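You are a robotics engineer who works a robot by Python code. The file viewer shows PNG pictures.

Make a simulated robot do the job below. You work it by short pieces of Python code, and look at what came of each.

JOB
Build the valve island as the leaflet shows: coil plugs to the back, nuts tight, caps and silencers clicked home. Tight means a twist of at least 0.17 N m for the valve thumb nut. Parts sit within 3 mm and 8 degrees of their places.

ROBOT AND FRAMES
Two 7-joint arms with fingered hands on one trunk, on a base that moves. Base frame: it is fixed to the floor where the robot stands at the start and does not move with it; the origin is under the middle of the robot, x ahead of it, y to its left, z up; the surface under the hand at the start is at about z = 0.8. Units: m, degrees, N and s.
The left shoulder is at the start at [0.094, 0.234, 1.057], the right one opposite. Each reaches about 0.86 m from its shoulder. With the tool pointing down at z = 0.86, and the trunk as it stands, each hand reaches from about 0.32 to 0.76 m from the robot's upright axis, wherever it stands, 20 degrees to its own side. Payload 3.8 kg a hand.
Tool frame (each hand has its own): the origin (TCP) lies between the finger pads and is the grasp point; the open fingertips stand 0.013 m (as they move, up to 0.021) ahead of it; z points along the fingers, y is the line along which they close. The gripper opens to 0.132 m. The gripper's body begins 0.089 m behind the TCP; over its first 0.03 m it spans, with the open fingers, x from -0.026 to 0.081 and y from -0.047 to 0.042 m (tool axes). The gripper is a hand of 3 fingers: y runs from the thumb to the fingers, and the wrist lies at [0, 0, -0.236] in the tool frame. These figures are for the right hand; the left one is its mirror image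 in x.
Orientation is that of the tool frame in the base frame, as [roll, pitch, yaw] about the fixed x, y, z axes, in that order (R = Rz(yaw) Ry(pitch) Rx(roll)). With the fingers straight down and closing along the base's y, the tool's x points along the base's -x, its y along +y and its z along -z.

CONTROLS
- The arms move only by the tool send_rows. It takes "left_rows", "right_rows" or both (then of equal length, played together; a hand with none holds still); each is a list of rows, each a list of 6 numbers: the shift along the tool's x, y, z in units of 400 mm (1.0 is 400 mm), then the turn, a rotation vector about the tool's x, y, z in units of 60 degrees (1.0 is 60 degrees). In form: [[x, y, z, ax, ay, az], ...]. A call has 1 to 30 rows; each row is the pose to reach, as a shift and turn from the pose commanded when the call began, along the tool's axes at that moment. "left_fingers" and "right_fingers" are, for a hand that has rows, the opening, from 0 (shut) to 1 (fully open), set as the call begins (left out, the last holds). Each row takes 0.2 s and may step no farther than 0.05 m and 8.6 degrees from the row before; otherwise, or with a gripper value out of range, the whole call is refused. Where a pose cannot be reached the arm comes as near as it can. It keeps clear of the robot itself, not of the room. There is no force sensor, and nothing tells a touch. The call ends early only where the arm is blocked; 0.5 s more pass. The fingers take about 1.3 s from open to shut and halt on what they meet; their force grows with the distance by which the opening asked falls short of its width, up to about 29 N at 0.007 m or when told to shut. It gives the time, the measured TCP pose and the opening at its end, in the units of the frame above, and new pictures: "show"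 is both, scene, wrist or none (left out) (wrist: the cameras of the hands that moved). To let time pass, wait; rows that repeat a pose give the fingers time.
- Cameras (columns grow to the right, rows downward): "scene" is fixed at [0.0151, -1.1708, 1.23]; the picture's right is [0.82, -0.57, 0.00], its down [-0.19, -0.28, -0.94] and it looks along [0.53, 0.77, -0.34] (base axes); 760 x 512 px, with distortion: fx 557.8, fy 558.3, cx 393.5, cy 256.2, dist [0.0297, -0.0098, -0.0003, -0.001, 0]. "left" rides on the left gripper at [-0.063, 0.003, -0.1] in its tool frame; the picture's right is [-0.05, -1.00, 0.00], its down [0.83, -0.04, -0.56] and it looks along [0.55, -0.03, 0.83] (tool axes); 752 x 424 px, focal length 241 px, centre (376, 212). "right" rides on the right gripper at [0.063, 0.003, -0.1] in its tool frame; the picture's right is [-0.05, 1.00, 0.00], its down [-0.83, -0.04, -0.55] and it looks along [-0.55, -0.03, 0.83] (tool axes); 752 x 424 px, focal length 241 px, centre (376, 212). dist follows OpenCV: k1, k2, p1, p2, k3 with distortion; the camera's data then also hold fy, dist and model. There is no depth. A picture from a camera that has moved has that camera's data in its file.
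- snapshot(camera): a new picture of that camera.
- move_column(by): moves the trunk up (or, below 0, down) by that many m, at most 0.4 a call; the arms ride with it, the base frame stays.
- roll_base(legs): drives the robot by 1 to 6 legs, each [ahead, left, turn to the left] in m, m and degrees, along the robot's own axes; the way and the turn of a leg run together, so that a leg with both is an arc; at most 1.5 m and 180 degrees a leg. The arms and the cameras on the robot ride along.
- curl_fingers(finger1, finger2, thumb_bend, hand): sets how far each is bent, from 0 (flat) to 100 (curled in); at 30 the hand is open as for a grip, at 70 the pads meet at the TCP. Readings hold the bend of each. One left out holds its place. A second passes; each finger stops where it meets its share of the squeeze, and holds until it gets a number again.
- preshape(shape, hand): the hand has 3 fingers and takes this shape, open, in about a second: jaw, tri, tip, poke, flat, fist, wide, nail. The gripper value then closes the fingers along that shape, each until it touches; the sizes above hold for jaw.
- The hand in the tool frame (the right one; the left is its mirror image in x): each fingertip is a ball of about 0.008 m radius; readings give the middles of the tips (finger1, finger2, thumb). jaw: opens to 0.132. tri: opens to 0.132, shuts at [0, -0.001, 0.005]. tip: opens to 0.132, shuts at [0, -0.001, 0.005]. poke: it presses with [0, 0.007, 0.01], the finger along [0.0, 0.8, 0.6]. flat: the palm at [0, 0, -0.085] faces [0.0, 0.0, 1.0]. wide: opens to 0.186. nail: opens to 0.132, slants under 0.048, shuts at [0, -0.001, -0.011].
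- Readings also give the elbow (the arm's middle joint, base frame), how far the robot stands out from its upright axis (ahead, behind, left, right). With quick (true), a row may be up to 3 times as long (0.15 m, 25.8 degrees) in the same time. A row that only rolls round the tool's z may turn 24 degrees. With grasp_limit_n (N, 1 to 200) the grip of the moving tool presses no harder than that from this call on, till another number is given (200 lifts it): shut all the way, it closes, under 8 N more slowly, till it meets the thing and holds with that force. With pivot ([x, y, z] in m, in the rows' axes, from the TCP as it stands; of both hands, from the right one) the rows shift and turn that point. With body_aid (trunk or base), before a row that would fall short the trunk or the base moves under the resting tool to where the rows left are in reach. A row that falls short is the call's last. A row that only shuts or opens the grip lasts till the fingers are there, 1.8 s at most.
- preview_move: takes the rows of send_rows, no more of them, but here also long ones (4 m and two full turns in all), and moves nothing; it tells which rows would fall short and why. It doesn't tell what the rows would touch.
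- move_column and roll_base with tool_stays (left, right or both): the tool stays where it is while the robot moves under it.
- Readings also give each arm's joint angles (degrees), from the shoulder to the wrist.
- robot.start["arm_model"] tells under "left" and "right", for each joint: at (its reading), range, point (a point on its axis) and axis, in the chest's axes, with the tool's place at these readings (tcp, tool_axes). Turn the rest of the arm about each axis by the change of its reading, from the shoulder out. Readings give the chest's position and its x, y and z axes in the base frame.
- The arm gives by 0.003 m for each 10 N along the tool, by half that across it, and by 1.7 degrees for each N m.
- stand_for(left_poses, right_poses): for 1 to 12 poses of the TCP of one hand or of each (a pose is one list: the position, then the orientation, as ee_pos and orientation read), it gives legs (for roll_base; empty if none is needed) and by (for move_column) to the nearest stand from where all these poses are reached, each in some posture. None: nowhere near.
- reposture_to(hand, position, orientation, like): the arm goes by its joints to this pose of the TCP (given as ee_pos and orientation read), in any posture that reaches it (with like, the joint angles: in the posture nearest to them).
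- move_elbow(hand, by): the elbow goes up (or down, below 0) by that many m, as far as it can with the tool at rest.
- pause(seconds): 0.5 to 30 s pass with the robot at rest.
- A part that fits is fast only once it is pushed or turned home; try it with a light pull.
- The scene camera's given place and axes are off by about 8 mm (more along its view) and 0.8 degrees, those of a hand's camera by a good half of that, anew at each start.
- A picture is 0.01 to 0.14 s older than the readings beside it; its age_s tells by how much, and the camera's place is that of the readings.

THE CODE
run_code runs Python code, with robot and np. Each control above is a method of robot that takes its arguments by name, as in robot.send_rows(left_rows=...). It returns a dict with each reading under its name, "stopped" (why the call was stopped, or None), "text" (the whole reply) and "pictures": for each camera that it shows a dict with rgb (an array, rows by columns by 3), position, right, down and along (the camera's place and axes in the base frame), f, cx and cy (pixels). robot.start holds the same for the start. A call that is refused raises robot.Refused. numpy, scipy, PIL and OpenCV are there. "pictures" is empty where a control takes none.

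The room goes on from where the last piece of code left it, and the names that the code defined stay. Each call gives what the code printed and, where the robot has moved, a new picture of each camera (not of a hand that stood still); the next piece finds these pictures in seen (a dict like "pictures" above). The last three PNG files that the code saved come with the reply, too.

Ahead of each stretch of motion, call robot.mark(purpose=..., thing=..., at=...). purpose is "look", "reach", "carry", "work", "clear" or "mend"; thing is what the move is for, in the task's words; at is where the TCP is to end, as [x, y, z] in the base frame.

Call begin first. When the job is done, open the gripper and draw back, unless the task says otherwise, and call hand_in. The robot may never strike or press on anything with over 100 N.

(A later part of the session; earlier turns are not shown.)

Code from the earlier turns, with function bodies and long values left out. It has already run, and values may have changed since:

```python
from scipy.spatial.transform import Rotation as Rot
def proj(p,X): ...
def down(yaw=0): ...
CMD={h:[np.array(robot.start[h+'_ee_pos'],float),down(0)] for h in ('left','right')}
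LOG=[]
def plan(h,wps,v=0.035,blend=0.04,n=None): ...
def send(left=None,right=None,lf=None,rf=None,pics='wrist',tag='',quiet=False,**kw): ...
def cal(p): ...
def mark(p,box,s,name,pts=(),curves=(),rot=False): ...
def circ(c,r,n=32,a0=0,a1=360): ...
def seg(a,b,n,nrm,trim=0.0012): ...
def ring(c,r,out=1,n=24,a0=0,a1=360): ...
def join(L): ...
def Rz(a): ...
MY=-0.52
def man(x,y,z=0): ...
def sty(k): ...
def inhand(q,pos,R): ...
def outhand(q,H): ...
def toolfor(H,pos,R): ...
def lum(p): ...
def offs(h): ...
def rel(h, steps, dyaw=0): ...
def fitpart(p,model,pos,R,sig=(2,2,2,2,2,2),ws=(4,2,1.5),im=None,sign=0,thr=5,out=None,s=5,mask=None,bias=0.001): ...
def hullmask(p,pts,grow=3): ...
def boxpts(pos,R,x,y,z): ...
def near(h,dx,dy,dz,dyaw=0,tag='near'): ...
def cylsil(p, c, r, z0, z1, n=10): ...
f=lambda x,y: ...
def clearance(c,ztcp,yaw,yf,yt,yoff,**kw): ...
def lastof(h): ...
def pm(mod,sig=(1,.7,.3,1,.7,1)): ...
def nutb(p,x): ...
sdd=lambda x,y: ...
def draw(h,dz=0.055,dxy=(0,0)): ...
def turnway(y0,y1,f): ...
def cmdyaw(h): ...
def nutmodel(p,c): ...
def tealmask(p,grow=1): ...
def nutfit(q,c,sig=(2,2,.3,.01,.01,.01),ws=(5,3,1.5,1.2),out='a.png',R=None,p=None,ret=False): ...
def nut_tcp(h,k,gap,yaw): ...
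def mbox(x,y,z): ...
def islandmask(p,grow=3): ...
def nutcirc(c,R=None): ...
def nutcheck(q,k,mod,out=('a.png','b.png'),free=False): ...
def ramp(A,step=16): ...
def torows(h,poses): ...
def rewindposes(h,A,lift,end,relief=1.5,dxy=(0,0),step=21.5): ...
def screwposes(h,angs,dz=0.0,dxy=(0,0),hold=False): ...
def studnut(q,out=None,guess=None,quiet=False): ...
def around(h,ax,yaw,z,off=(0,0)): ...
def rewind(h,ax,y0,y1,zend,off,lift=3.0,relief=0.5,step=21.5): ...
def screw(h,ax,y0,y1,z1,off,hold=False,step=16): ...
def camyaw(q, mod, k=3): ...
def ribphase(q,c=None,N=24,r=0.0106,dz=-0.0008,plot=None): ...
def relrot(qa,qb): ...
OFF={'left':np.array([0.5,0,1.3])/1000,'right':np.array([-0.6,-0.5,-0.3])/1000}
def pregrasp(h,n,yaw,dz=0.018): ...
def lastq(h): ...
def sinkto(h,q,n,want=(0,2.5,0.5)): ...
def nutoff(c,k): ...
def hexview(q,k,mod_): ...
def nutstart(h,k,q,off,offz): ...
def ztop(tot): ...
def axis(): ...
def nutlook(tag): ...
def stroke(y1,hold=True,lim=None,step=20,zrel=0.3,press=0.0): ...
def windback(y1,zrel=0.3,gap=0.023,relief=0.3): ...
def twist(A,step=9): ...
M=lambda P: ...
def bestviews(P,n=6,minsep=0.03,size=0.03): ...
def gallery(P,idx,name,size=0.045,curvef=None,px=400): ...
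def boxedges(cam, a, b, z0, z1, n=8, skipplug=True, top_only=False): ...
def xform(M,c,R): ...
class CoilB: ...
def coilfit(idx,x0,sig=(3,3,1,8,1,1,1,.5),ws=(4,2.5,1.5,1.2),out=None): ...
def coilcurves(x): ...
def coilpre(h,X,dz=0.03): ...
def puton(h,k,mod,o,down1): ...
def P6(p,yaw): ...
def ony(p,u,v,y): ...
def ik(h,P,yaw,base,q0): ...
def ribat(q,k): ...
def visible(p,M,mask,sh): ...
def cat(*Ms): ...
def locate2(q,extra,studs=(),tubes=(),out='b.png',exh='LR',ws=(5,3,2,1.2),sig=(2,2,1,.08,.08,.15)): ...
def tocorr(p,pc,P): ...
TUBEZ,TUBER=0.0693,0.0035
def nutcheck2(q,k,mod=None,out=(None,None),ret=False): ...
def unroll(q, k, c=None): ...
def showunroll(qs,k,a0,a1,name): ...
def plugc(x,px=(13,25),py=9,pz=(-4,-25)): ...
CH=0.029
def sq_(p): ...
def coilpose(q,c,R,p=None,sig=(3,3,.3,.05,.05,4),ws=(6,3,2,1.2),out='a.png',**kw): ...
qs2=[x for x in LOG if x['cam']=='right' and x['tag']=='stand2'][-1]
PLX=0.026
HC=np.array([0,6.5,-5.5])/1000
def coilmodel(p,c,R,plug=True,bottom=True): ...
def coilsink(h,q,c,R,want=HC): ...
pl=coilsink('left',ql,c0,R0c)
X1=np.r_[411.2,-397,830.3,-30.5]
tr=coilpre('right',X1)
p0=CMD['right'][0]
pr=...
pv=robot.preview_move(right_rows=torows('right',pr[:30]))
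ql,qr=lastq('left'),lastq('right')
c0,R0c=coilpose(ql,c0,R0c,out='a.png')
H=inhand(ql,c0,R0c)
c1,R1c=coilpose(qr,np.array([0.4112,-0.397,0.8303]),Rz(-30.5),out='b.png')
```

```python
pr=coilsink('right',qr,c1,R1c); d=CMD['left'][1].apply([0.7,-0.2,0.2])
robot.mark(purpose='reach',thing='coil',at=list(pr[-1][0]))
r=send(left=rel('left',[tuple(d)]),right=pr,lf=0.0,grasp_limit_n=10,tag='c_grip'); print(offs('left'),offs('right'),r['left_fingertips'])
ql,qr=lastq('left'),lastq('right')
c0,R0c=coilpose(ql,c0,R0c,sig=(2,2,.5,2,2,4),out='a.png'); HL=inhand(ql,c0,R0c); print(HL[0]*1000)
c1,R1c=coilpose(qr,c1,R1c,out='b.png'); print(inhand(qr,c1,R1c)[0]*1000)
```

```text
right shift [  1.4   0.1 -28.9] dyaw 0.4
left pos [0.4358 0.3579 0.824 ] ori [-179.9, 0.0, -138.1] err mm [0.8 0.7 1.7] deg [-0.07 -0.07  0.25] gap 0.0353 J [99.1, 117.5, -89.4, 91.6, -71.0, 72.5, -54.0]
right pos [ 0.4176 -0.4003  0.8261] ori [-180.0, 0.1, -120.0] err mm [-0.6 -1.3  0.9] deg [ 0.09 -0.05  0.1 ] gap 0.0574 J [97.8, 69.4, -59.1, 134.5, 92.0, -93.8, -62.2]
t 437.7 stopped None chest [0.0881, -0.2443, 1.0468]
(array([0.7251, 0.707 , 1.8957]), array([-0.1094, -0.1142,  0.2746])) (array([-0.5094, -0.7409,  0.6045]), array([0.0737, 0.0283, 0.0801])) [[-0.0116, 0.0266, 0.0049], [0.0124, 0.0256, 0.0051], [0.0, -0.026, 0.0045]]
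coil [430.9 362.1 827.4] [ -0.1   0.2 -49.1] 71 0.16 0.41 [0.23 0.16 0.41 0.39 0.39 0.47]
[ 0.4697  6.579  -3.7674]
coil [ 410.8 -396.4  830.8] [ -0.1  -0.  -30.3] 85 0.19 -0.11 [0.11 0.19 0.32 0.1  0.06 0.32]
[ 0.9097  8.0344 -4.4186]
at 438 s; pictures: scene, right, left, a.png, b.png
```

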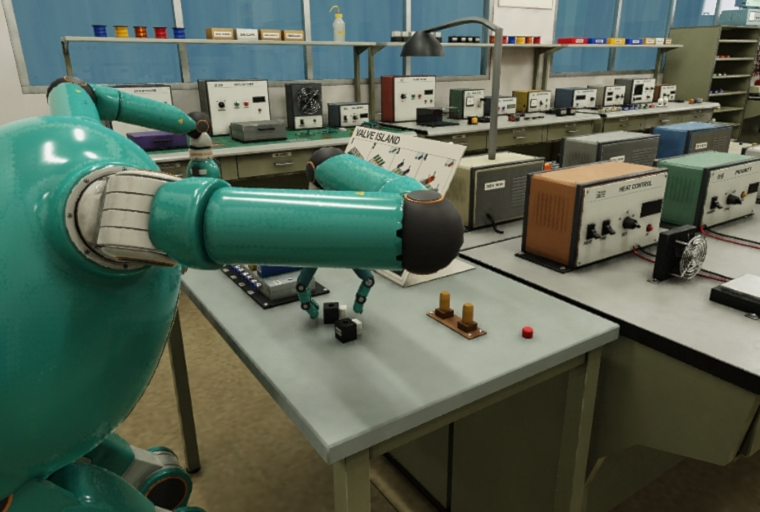

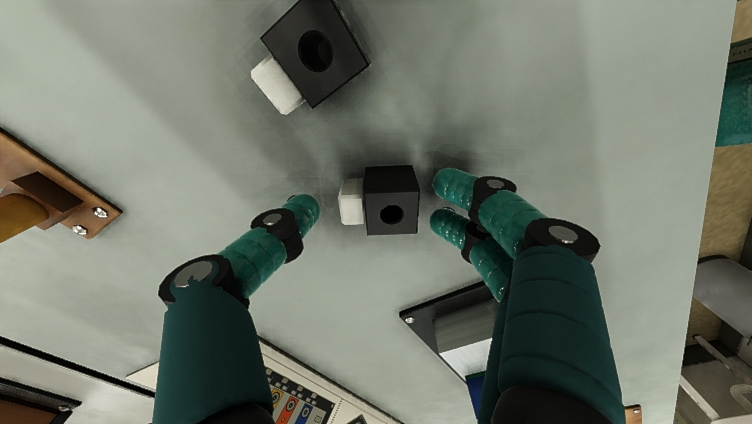

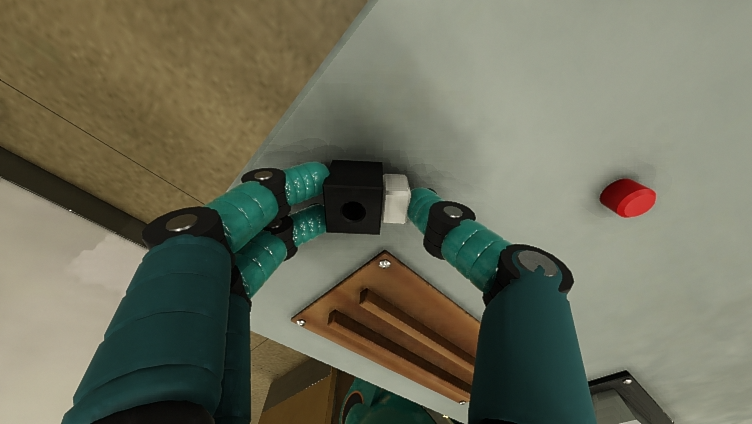

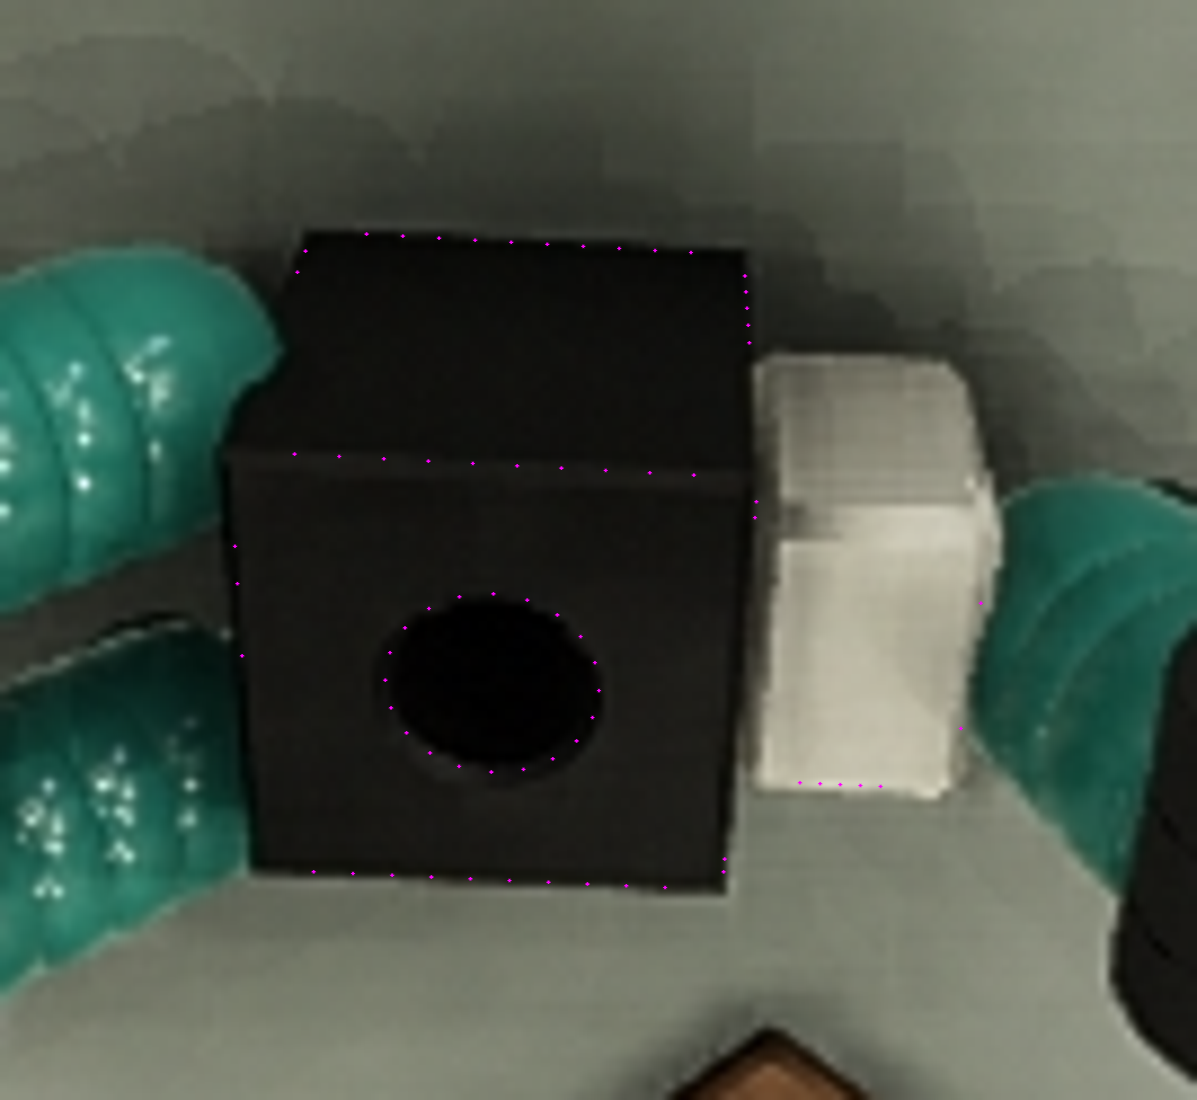

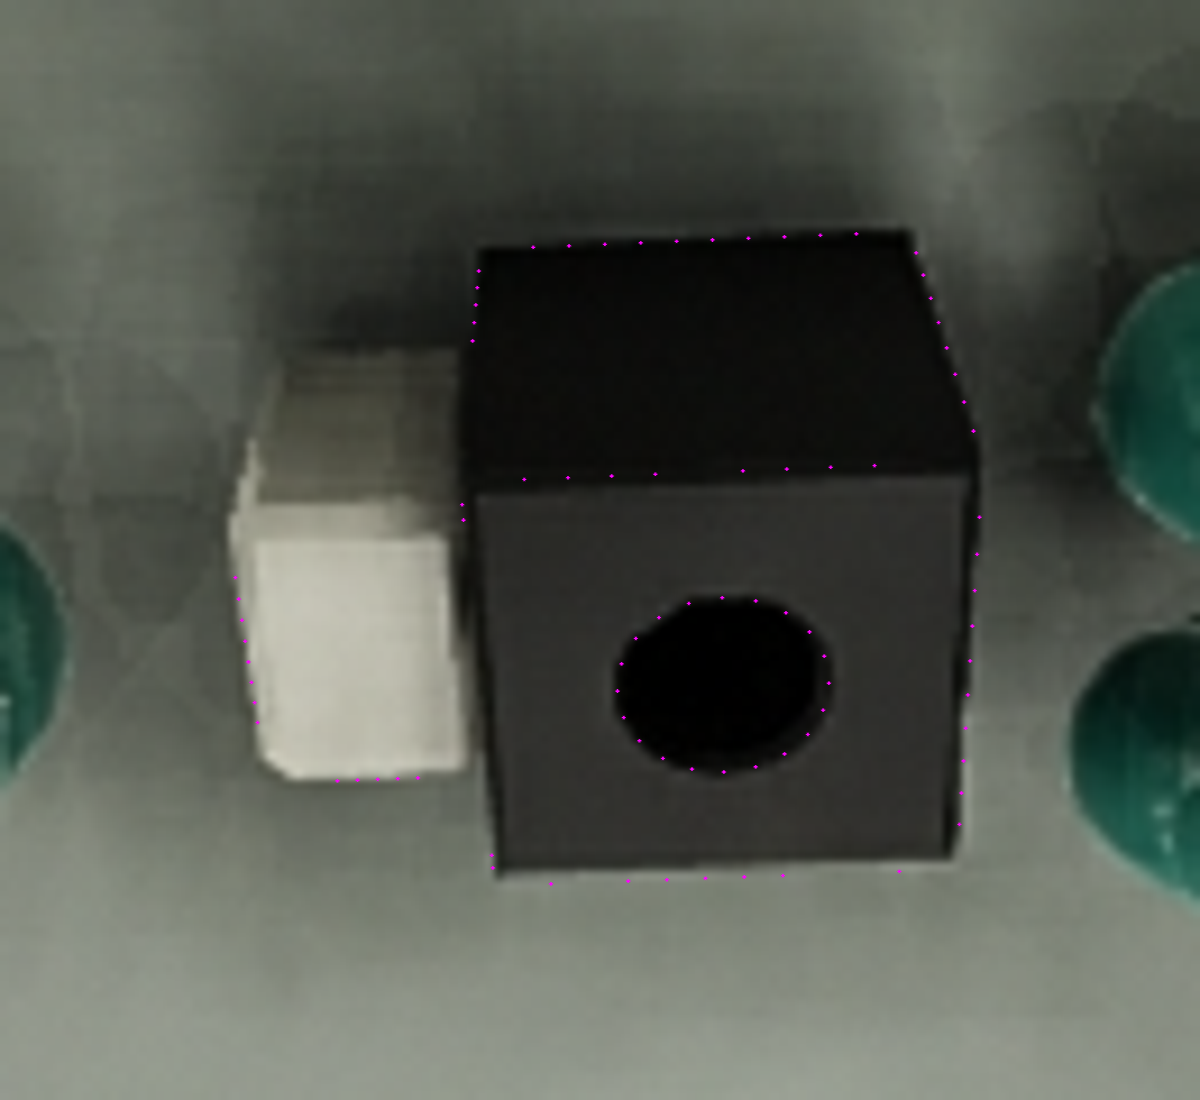

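```python
def coilmodel(p,c,R,plug=True,bottom=True,ch=0.0008):
    cam=R.inv().apply(p['position']-c); a=0.013; e=0.002; L=[]; sy=1 if cam[1]>0 else -1
    L+=[seg((-a+e,a,-ch),(a-e,a,-ch),10,(0,1,0)),seg((-a+e,-a,-ch),(a-e,-a,-ch),10,(0,-1,0)),seg((-a,-a+e,-ch),(-a,a-e,-ch),10,(-1,0,0)),seg((a,-a+.0012,-ch),(a,-.0105,-ch),2,(1,0,0)),seg((a,.0105,-ch),(a,a-.0012,-ch),2,(1,0,0))]
    L+=ring((0,0,-0.0002),0.0055,-1,20)
    if abs(cam[1])>a+0.008:
        if bottom: L.append(seg((-a+e,sy*a,-CH+ch),(a-e,sy*a,-CH+ch),10,(0,0,-1)))
        if cam[0]>-a+0.008: L.append(seg((-a,sy*(a-ch),-CH+e),(-a,sy*(a-ch),-e),8,(-1,0,0)))
        if cam[0]<a: L.append(seg((a,sy*(a-ch),-CH+e),(a,sy*(a-ch),-.015),5,(1,0,0)))
    if plug: L+=[seg((PLX,-.006,-.0058),(PLX,.006,-.0058),8,(1,0,0)),seg((.016,-sy*.009,-.0052),(.023,-sy*.009,-.0052),5,(0,-sy,0))]
    return join(L)
for CH in (0.029,0.030):
  print('CH',CH)
  for q_,cc,yy in ([x for x in LOG if x['cam']=='left' and x['tag']=='c_pre'][-1],[.4322,.3624,.8303],-48),([x for x in LOG if x['cam']=='left' and x['tag']=='c_at'][-1],[.4322,.3624,.8303],-48),([x for x in LOG if x['cam']=='right' and x['tag']=='c_at'][-1],[.411,-.397,.8303],-30.3),(qr,[.411,-.397,.8303],-30.3):
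    coilpose(q_,np.array(cc),Rz(yy),sig=(3,3,2,.05,.05,4),out=None)
CH=0.029
c0,R0c=coilpose(ql,np.array([.4318,.3622,.8303]),Rz(-49),sig=(2,2,.3,2,2,4),out='a.png'); HL=inhand(ql,c0,R0c); print(HL[0]*1000)
c1,R1c=coilpose(qr,np.array([.411,-.397,.8303]),R1c,out='b.png'); print(inhand(qr,c1,R1c)[0]*1000)
```

```text
CH 0.029
coil [432.3 362.4 830.6] [  0.   0. -48.] 88 0.2 0.12 [0.22 0.16 0.62 0.05 0.05 0.33]
coil [431.9 362.9 830.4] [  0.    0.  -47.8] 89 0.23 0.32 [0.2  0.15 0.41 0.07 0.05 0.31]
coil [ 410.6 -397.6  831.7] [ -0.   -0.  -30.2] 86 0.16 -0.04 [0.15 0.24 0.54 0.05 0.05 0.33]
coil [ 410.3 -397.2  832. ] [ -0.   -0.  -30.2] 87 0.2 -0.14 [0.14 0.24 0.41 0.06 0.05 0.31]
CH 0.03
coil [432.2 362.4 830.6] [ -0.    0.  -47.9] 87 0.21 0.04 [0.22 0.16 0.61 0.05 0.05 0.33]
coil [431.8 362.8 830.4] [  0.    0.  -47.9] 89 0.22 0.2 [0.21 0.17 0.43 0.05 0.05 0.31]
coil [ 410.8 -397.4  831.5] [ -0.   -0.  -30.3] 83 0.14 -0.07 [0.14 0.22 0.5  0.05 0.05 0.34]
coil [ 410.4 -396.9  831.9] [ -0.    0.  -30.4] 88 0.2 -0.17 [0.12 0.2  0.34 0.05 0.05 0.31]
coil [432.  362.8 830.2] [  0.7   0.3 -48.7] 69 0.18 0.13 [0.15 0.13 0.28 0.45 0.4  0.54]
[-0.8628  6.3485 -6.573 ]
coil [ 410.4 -396.9  831.6] [ -0.1  -0.  -30.4] 88 0.22 -0.05 [0.14 0.24 0.42 0.07 0.05 0.31]
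[ 1.5755  8.05   -5.3071]
at 438 s; pictures: a.png, b.png
```

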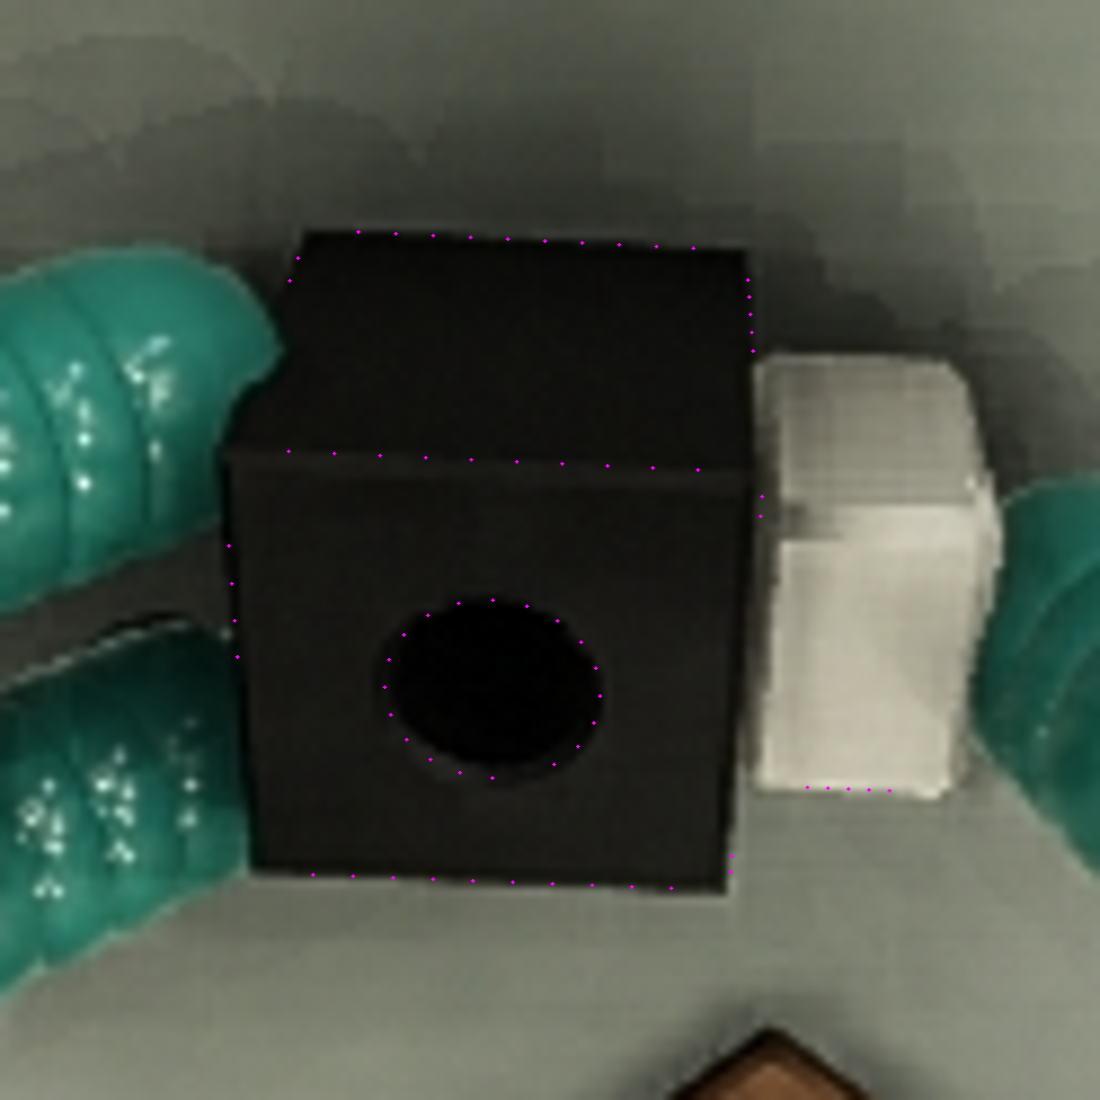

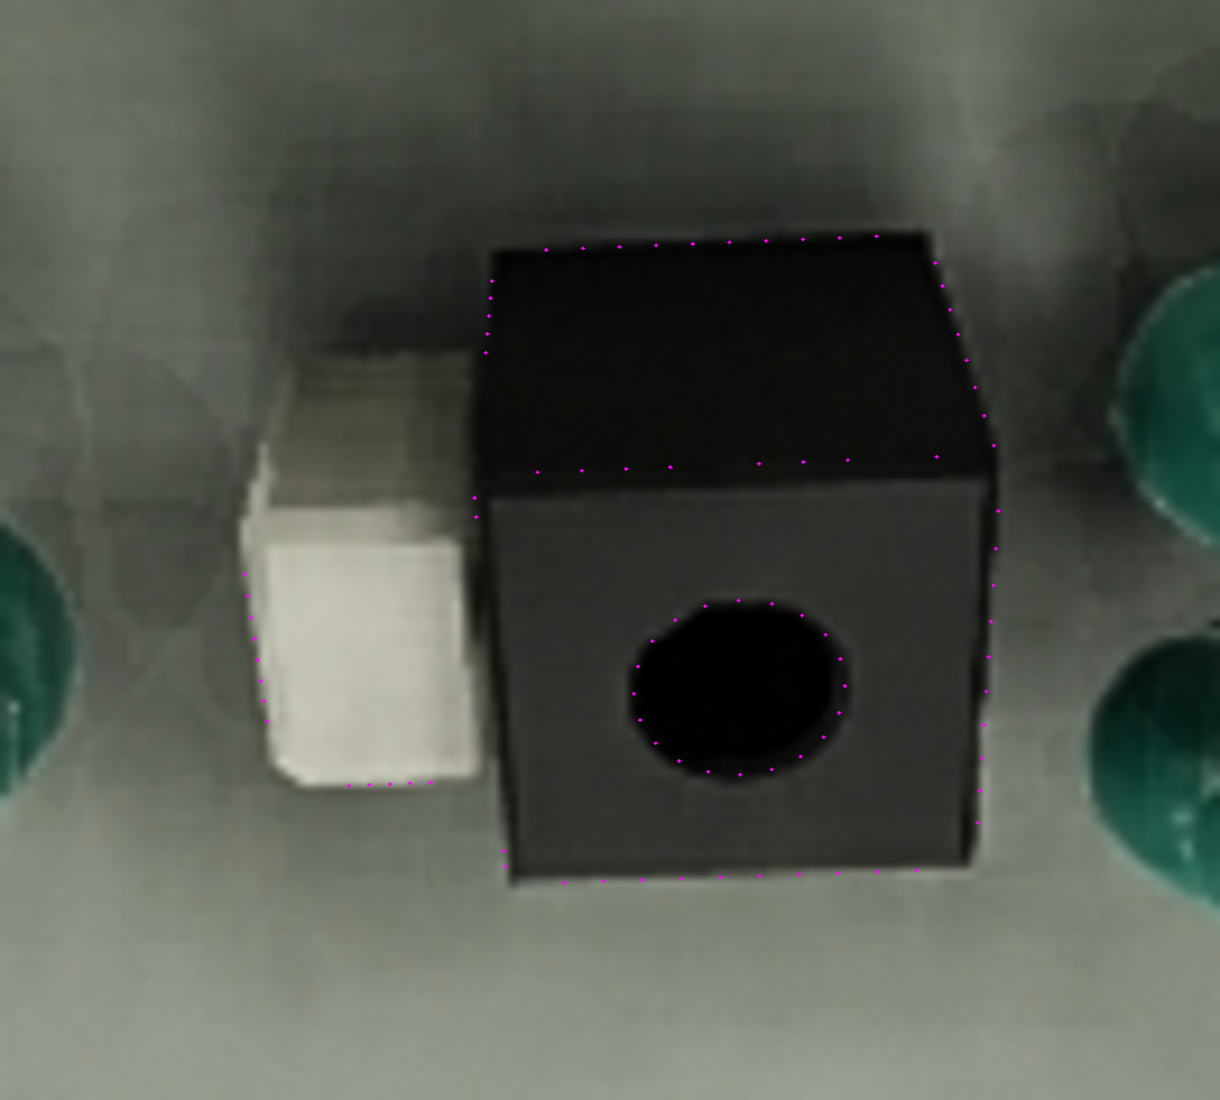

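```python
CH=0.030; HCL={}
c0,R0c=coilpose(ql,np.array([.4318,.3622,.8305]),Rz(-48.7),sig=(2,2,.3,.3,.3,4),out=None); HCL['left']=inhand(ql,c0,R0c); print(HCL['left'][0]*1000)
def coil_tcp(h,k,gap,o):
    tp,tR=toolfor(HCL[h],man(0.028,sty(k),TUBEZ+gap+CH),Rz(MY)); yaw=(tR*down(0).inv()).as_euler('xyz',degrees=True)[2]
    R=down(yaw); return man(0.028,sty(k),TUBEZ+gap+CH)-R.apply(HCL[h][0])-np.array(o)/1000,R
tp,tR=coil_tcp('left',1,0.012,(0.8,0.5,1.2)); p0=CMD['left'][0]; y0=cmdyaw('left')
pl=plan('left',[(p0+[0,-0.008,0.055],down(y0+2)),(np.array([0.436,0.08,0.955]),down(76)),(tp+[0,0.012,0.018],down(88)),(tp,tR)],v=0.041,blend=0.035)
for p_,R_ in pl: print(np.round(p_,3),round((R_*down(0).inv()).as_euler('xyz',degrees=True)[2]),end=' | ')
d=CMD['right'][1].apply([1.0,1.0,0.2]); pr=rel('right',[tuple(d)])
pv=robot.preview_move(left_rows=torows('left',pl)); print(pv['text'])
if 'every row is in reach' in pv['text']:
    robot.mark(purpose='carry',thing='coil',at=list(tp))
    r=send(left=pl,right=pr,rf=0.0,tag='c_above'); print(offs('left'),r['left_fingertips'],r['right_fingertips'])
    ql,qr=lastq('left'),lastq('right')
    c1,R1c=coilpose(qr,np.array([.4105,-.397,.8315]),Rz(-30.3),sig=(2,2,.3,2,2,4),out=None); HCL['right']=inhand(qr,c1,R1c); print(HCL['right'][0]*1000)
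```

```text
coil [431.9 362.7 830. ] [  0.    0.  -48.4] 69 0.2 0.05 [0.23 0.18 0.46 0.24 0.23 0.39]
[-0.7309  6.3535 -6.376 ]
[0.435 0.355 0.838] 42 | [0.435 0.345 0.868] 44 | [0.435 0.313 0.888] 48 | [0.435 0.275 0.899] 53 | [0.435 0.237 0.91 ] 57 | [0.436 0.199 0.921] 62 | [0.436 0.161 0.932] 66 | [0.436 0.123 0.943] 71 | [0.436 0.084 0.952] 75 | [0.436 0.045 0.955] 79 | [0.435 0.005 0.956] 83 | [ 0.435 -0.026  0.956] 85 | [ 0.434 -0.047  0.953] 87 | [ 0.434 -0.059  0.948] 89 | [ 0.434 -0.065  0.943] 89 | [ 0.434 -0.067  0.94 ] 90 | [ 0.434 -0.068  0.938] 90 | every row is in reach
left fingertips at the last pose, as now bent (base frame): [[0.41, -0.056, 0.936], [0.41, -0.08, 0.936], [0.462, -0.068, 0.937]]
left pos [ 0.4377 -0.0694  0.9406] ori [-179.9, -0.2, -90.1] err mm [ 3.4 -1.5  2.6] deg [-0.2  -0.1   0.17] gap 0.0356 J [121.8, 78.4, -66.0, 126.9, -68.5, 95.3, 78.1]
right pos [ 0.4163 -0.4001  0.8261] ori [179.9, 0.1, -120.0] err mm [-0.5 -0.8  1.1] deg [0.14 0.04 0.1 ] gap 0.0342 J [98.0, 69.6, -58.8, 135.0, 92.3, -93.9, -61.9]
t 441.6 stopped None chest [0.089, -0.246, 1.0452]
(array([ 3.3251, -1.3159,  2.6368]), array([-0.1767, -0.135 ,  0.15  ])) [[-0.0122, 0.0248, 0.0056], [0.0124, 0.0256, 0.0051], [0.0, -0.026, 0.0045]] [[0.0121, 0.0255, 0.005], [-0.0123, 0.025, 0.0054], [-0.0004, -0.0264, 0.0046]]
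coil [ 411.1 -396.8  831.2] [ -2.2  -0.3 -30.3] 70 0.2 -0.32 [0.14 0.23 0.38 0.35 0.47 0.48]
[-0.575   6.4971 -4.8533]
at 442 s; pictures: scene, right, left
```

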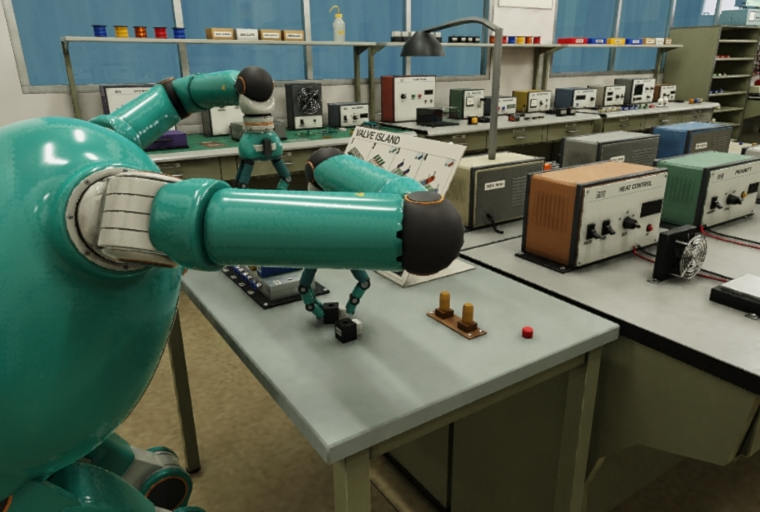

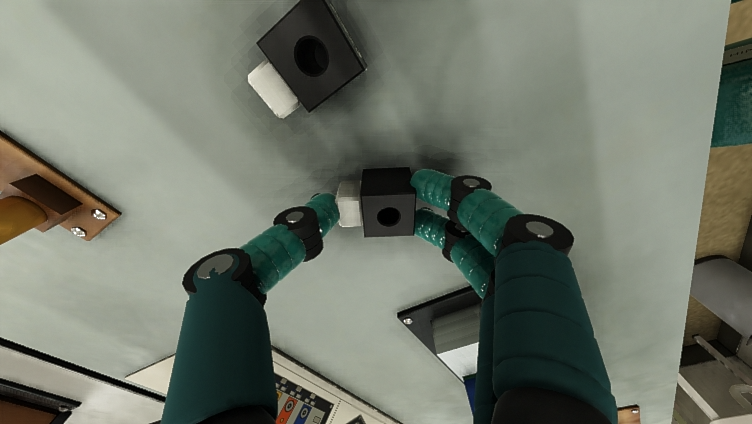

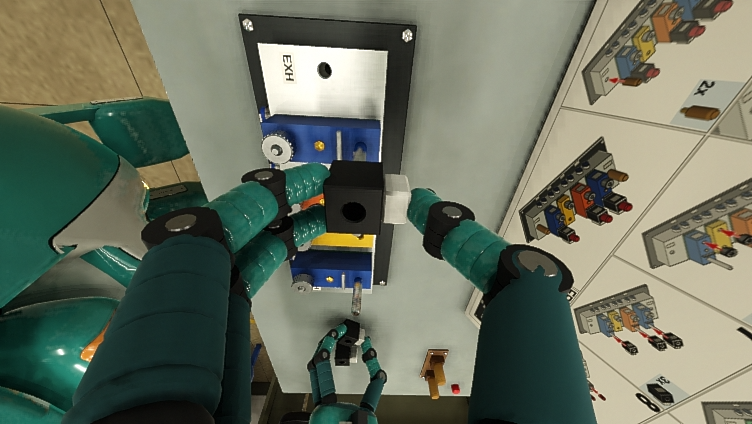

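```python
def coilhull(c,R): return boxpts(c,R,(-.013,.026),(-.013,.013),(0,-CH))
def coilcheck(q,k,out=(None,None),tubes=(),free=True):
    h=q['cam']; p=cal(q); c,R=outhand(q,HCL[h])
    p,pc,mp=locate2(q,hullmask(p,coilhull(c,R)),tubes=tubes,out=out[1]); 
    D=Rot.from_matrix(np.array([pc['right'],pc['down'],pc['along']]).T@np.array([p['right'],p['down'],p['along']]))
    c=tocorr(p,pc,c); R=D*R
    f=lambda c,R:np.r_[Rz(MY).inv().apply(c+R.apply([0,0,-CH])-man(.028,sty(k),TUBEZ))*1000,(Rz(MY).inv()*R).as_euler('xyz',degrees=True)]
    g=f(c,R); c,R=coilpose(q,c,R,p=pc,sig=(1,1,.2,1,1,2),ws=(3,2,1.2),out=out[0]); o=f(c,R); print('grip',np.round(g,2),'\nfit ',np.round(o,2)); return o,g,pc
o,g,pc=coilcheck(ql,1,out=('a.png','b.png'),tubes=(4,))
L=cylsil(pc,man(.028,sty(1),0.029),0.0045,0.0,0.03,8)[0]
mark(pc,(290,100,420,200),9,'c.png',curves=[proj(pc,man(.028,sty(1),0.029)+x[0]) for x in L]+[proj(pc,man(.028,sty(1),0.029)+circ((0,0,0),.0045,25,0,375)[0])]+[proj(pc,mbox((.0115,.0145),(sty(1)-.0125,sty(1)+.0125),(.0335,))[[0,1,3,2,0]])])
```

```text
man 155 0.19 [ 0.7 -0.   0.1] [ 0.19 -0.04  0.13  0.06] [0.11 0.07 0.15]
coil [430.3 -68.4 946.5] [ 0.1  0.2 -1. ] 68 0.2 0.1 [0.08 0.13 0.2  0.23 0.43 0.44]
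grip [ 1.55 -1.71 12.87 -0.33  0.06 -0.03] 
fit  [ 1.53 -1.77 12.93  0.06  0.22 -0.44]
at 442 s; pictures: b.png, a.png, c.png
```

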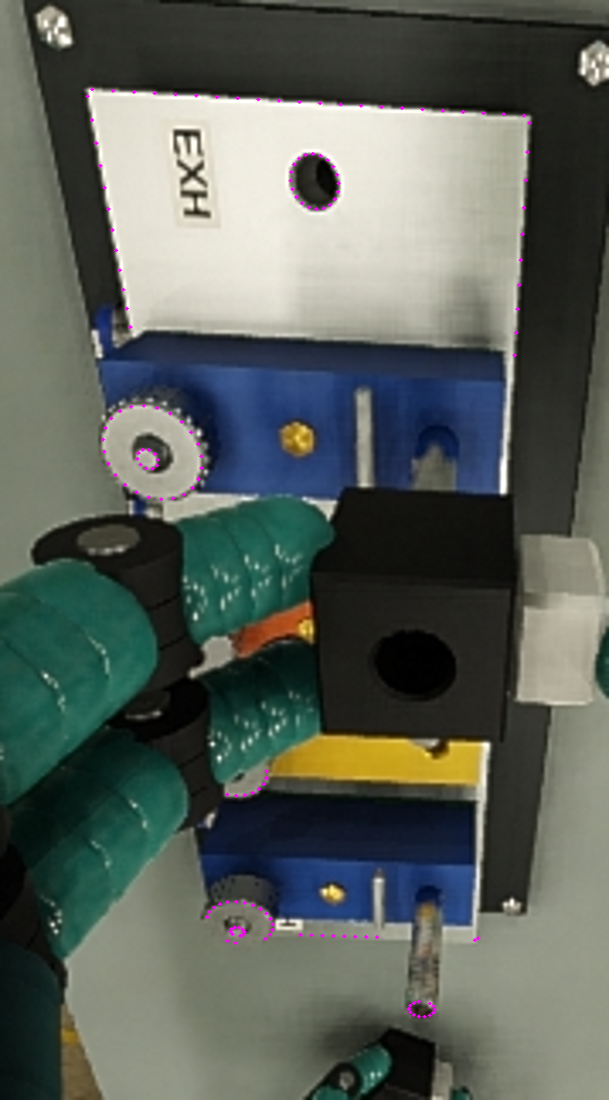

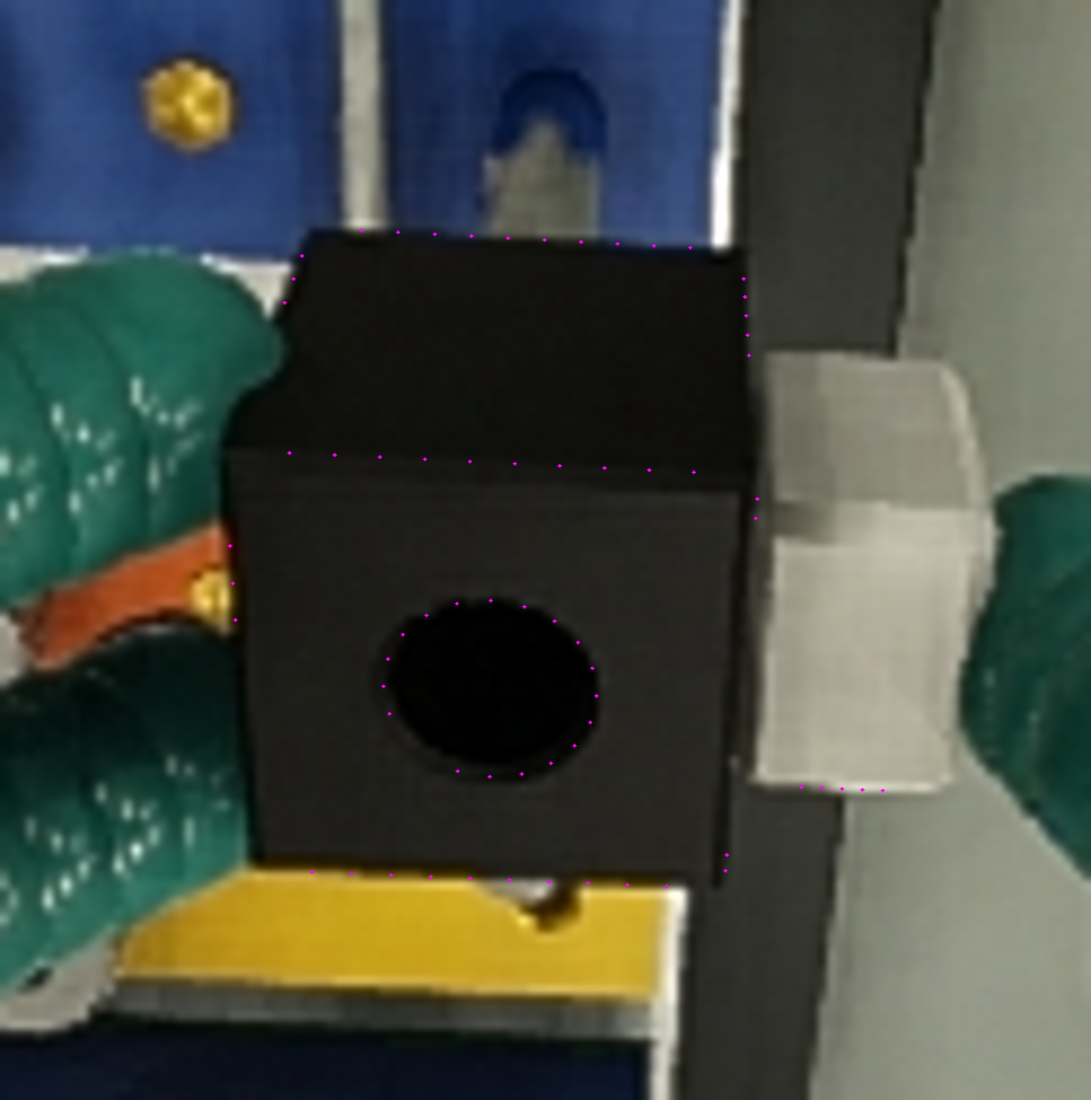

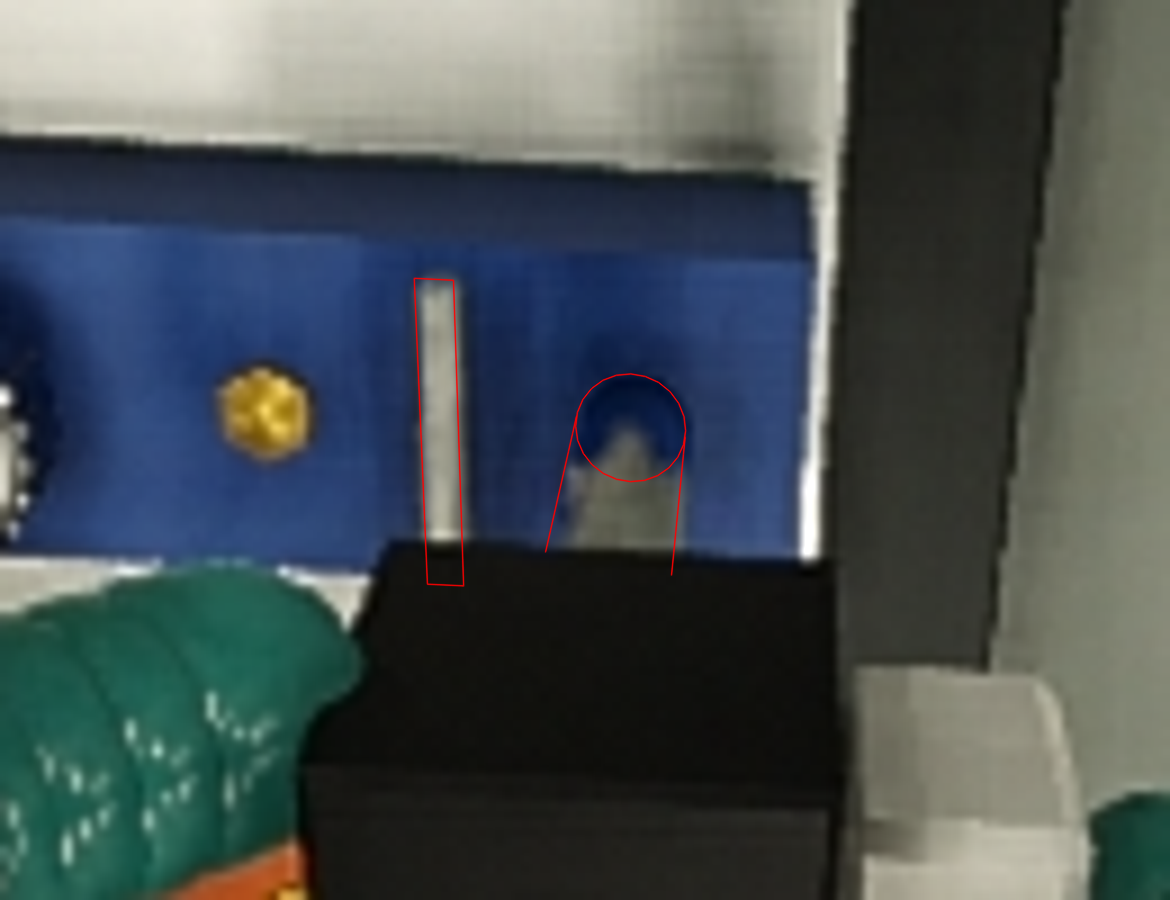

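```python
robot.mark(purpose='carry',thing='coil on the valve tube of station 1',at=[0.437,-0.068,0.890])
r=near('left',-0.7,1.2,11,0.2,tag='c0near')
o,g,pc=coilcheck(lastq('left'),1,out=('a.png','b.png'),tubes=(2,4))
```

```text
left pos [ 0.4368 -0.0663  0.9299] ori [-179.9, -0.2, -90.1] err mm [3.2 0.4 2.9] deg [-0.2  -0.1  -0.03] gap 0.0356 J [120.4, 78.7, -66.4, 127.8, -69.9, 94.2, 78.1]
t 442.6 stopped None chest [0.089, -0.246, 1.0452]
(array([ 3.5457, -0.2149,  2.8949]), array([-0.1985, -0.1486, -0.0375]))
man 164 0.27 [ 0.9  0.6 -0. ] [ 0.38 -0.    0.15  0.02] [0.11 0.07 0.15]
coil [429.9 -66.3 935.9] [-0.2  0.2 -1. ] 69 0.17 0.12 [0.09 0.13 0.19 0.22 0.46 0.45]
grip [ 1.03  0.35  2.25 -0.53  0.04 -0.06] 
fit  [ 1.05  0.25  2.28 -0.21  0.18 -0.46]
at 443 s; pictures: scene, left, b.png, a.png
```

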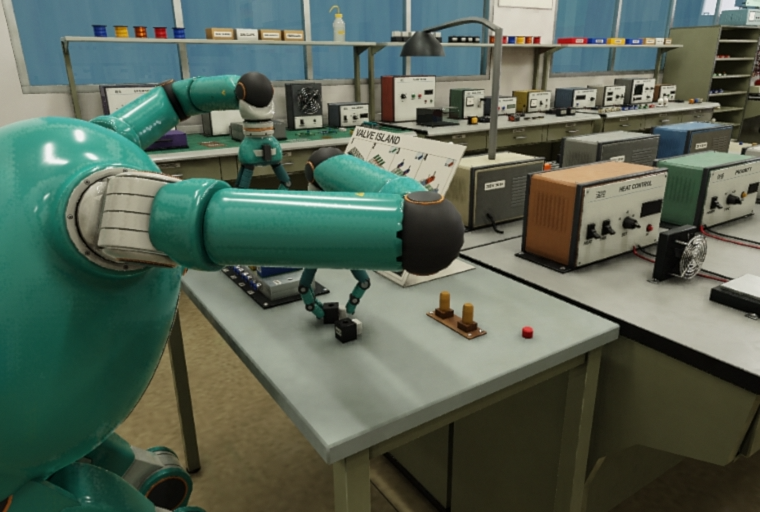

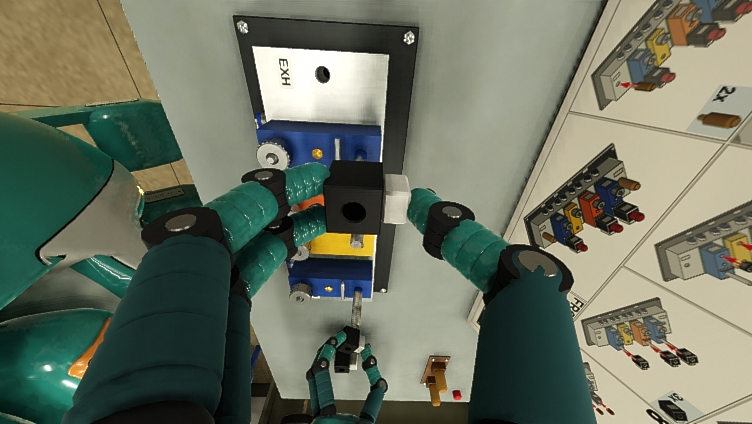

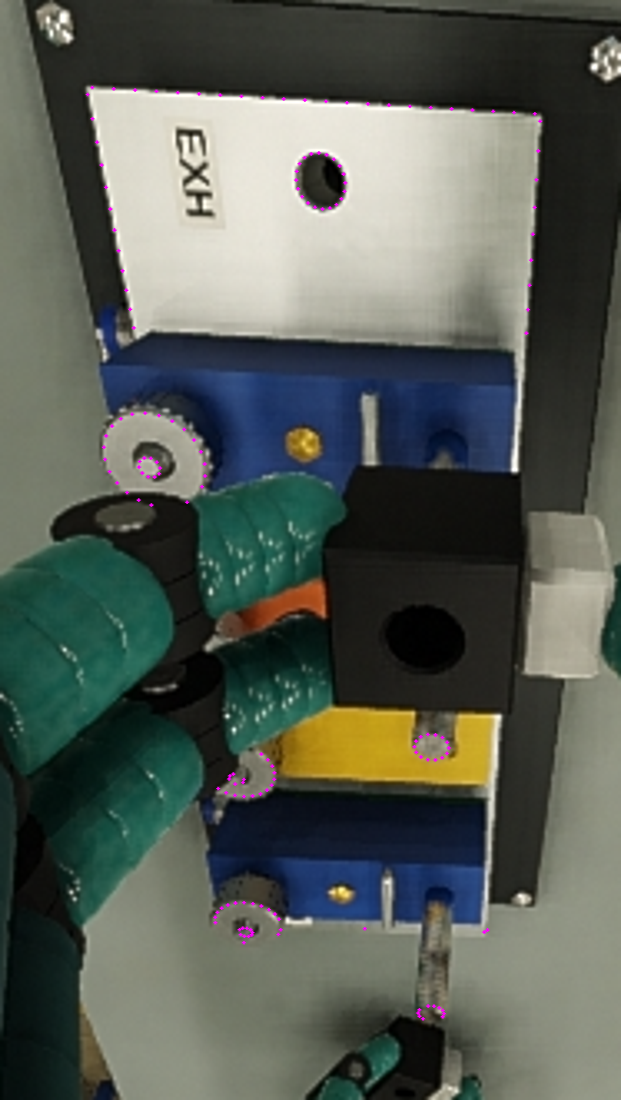

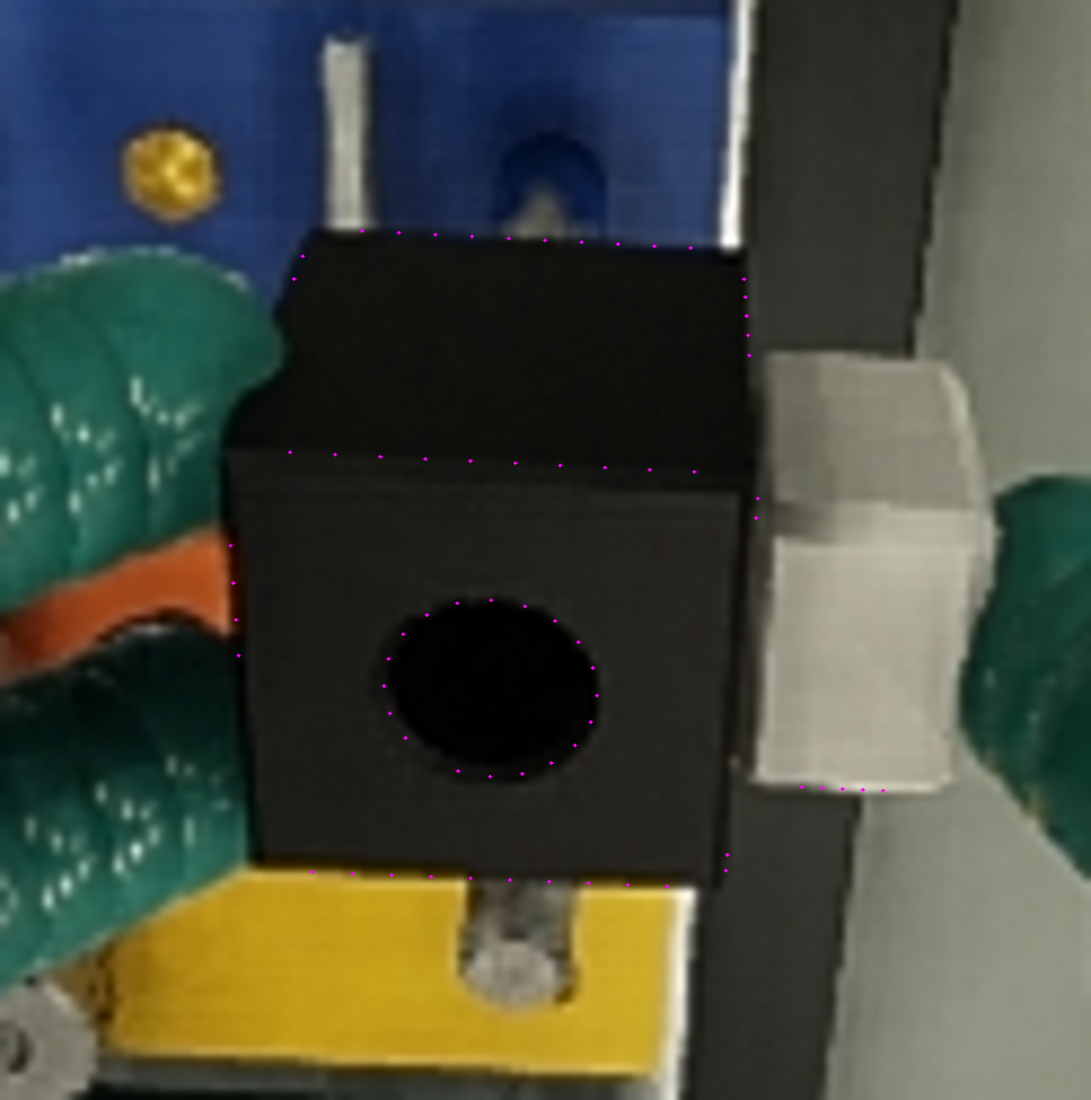

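```python
r=send(left=rel('left',[(-0.4,-0.15,-1.0,0.2),(-0.4,-0.15,-3.0,0.3),(-0.4,-0.15,-6,0.3),(-0.4,-0.15,-9,0.3)]),tag='c0in'); print(offs('left'))
o,g,pc=coilcheck(lastq('left'),1,out=('a.png',None),tubes=(4,))
```

```text
left pos [ 0.435  -0.0668  0.9216] ori [-179.7, -0.3, -89.7] err mm [1.8 0.  3.6] deg [-0.3  -0.3   0.08] gap 0.0356 J [119.4, 78.6, -66.8, 128.7, -71.0, 93.3, 79.1]
t 443.7 stopped None chest [0.0891, -0.2459, 1.0452]
(array([ 2.2731, -0.5939,  3.2369]), array([-0.2338, -0.2295,  0.1018]))
man 143 0.16 [0.3 0.8 0.6] [ 0.01  0.03 -0.01 -0.03] [0.1  0.06 0.12]
coil [428.5 -67.6 926.9] [ 0.4  0.1 -0.4] 67 0.23 0.12 [0.09 0.13 0.2  0.25 0.44 0.45]
grip [-0.31 -0.82 -6.8  -0.14 -0.05  0.56] 
fit  [-0.27 -0.8  -6.75  0.43  0.08  0.08]
at 444 s; pictures: scene, left, a.png
```

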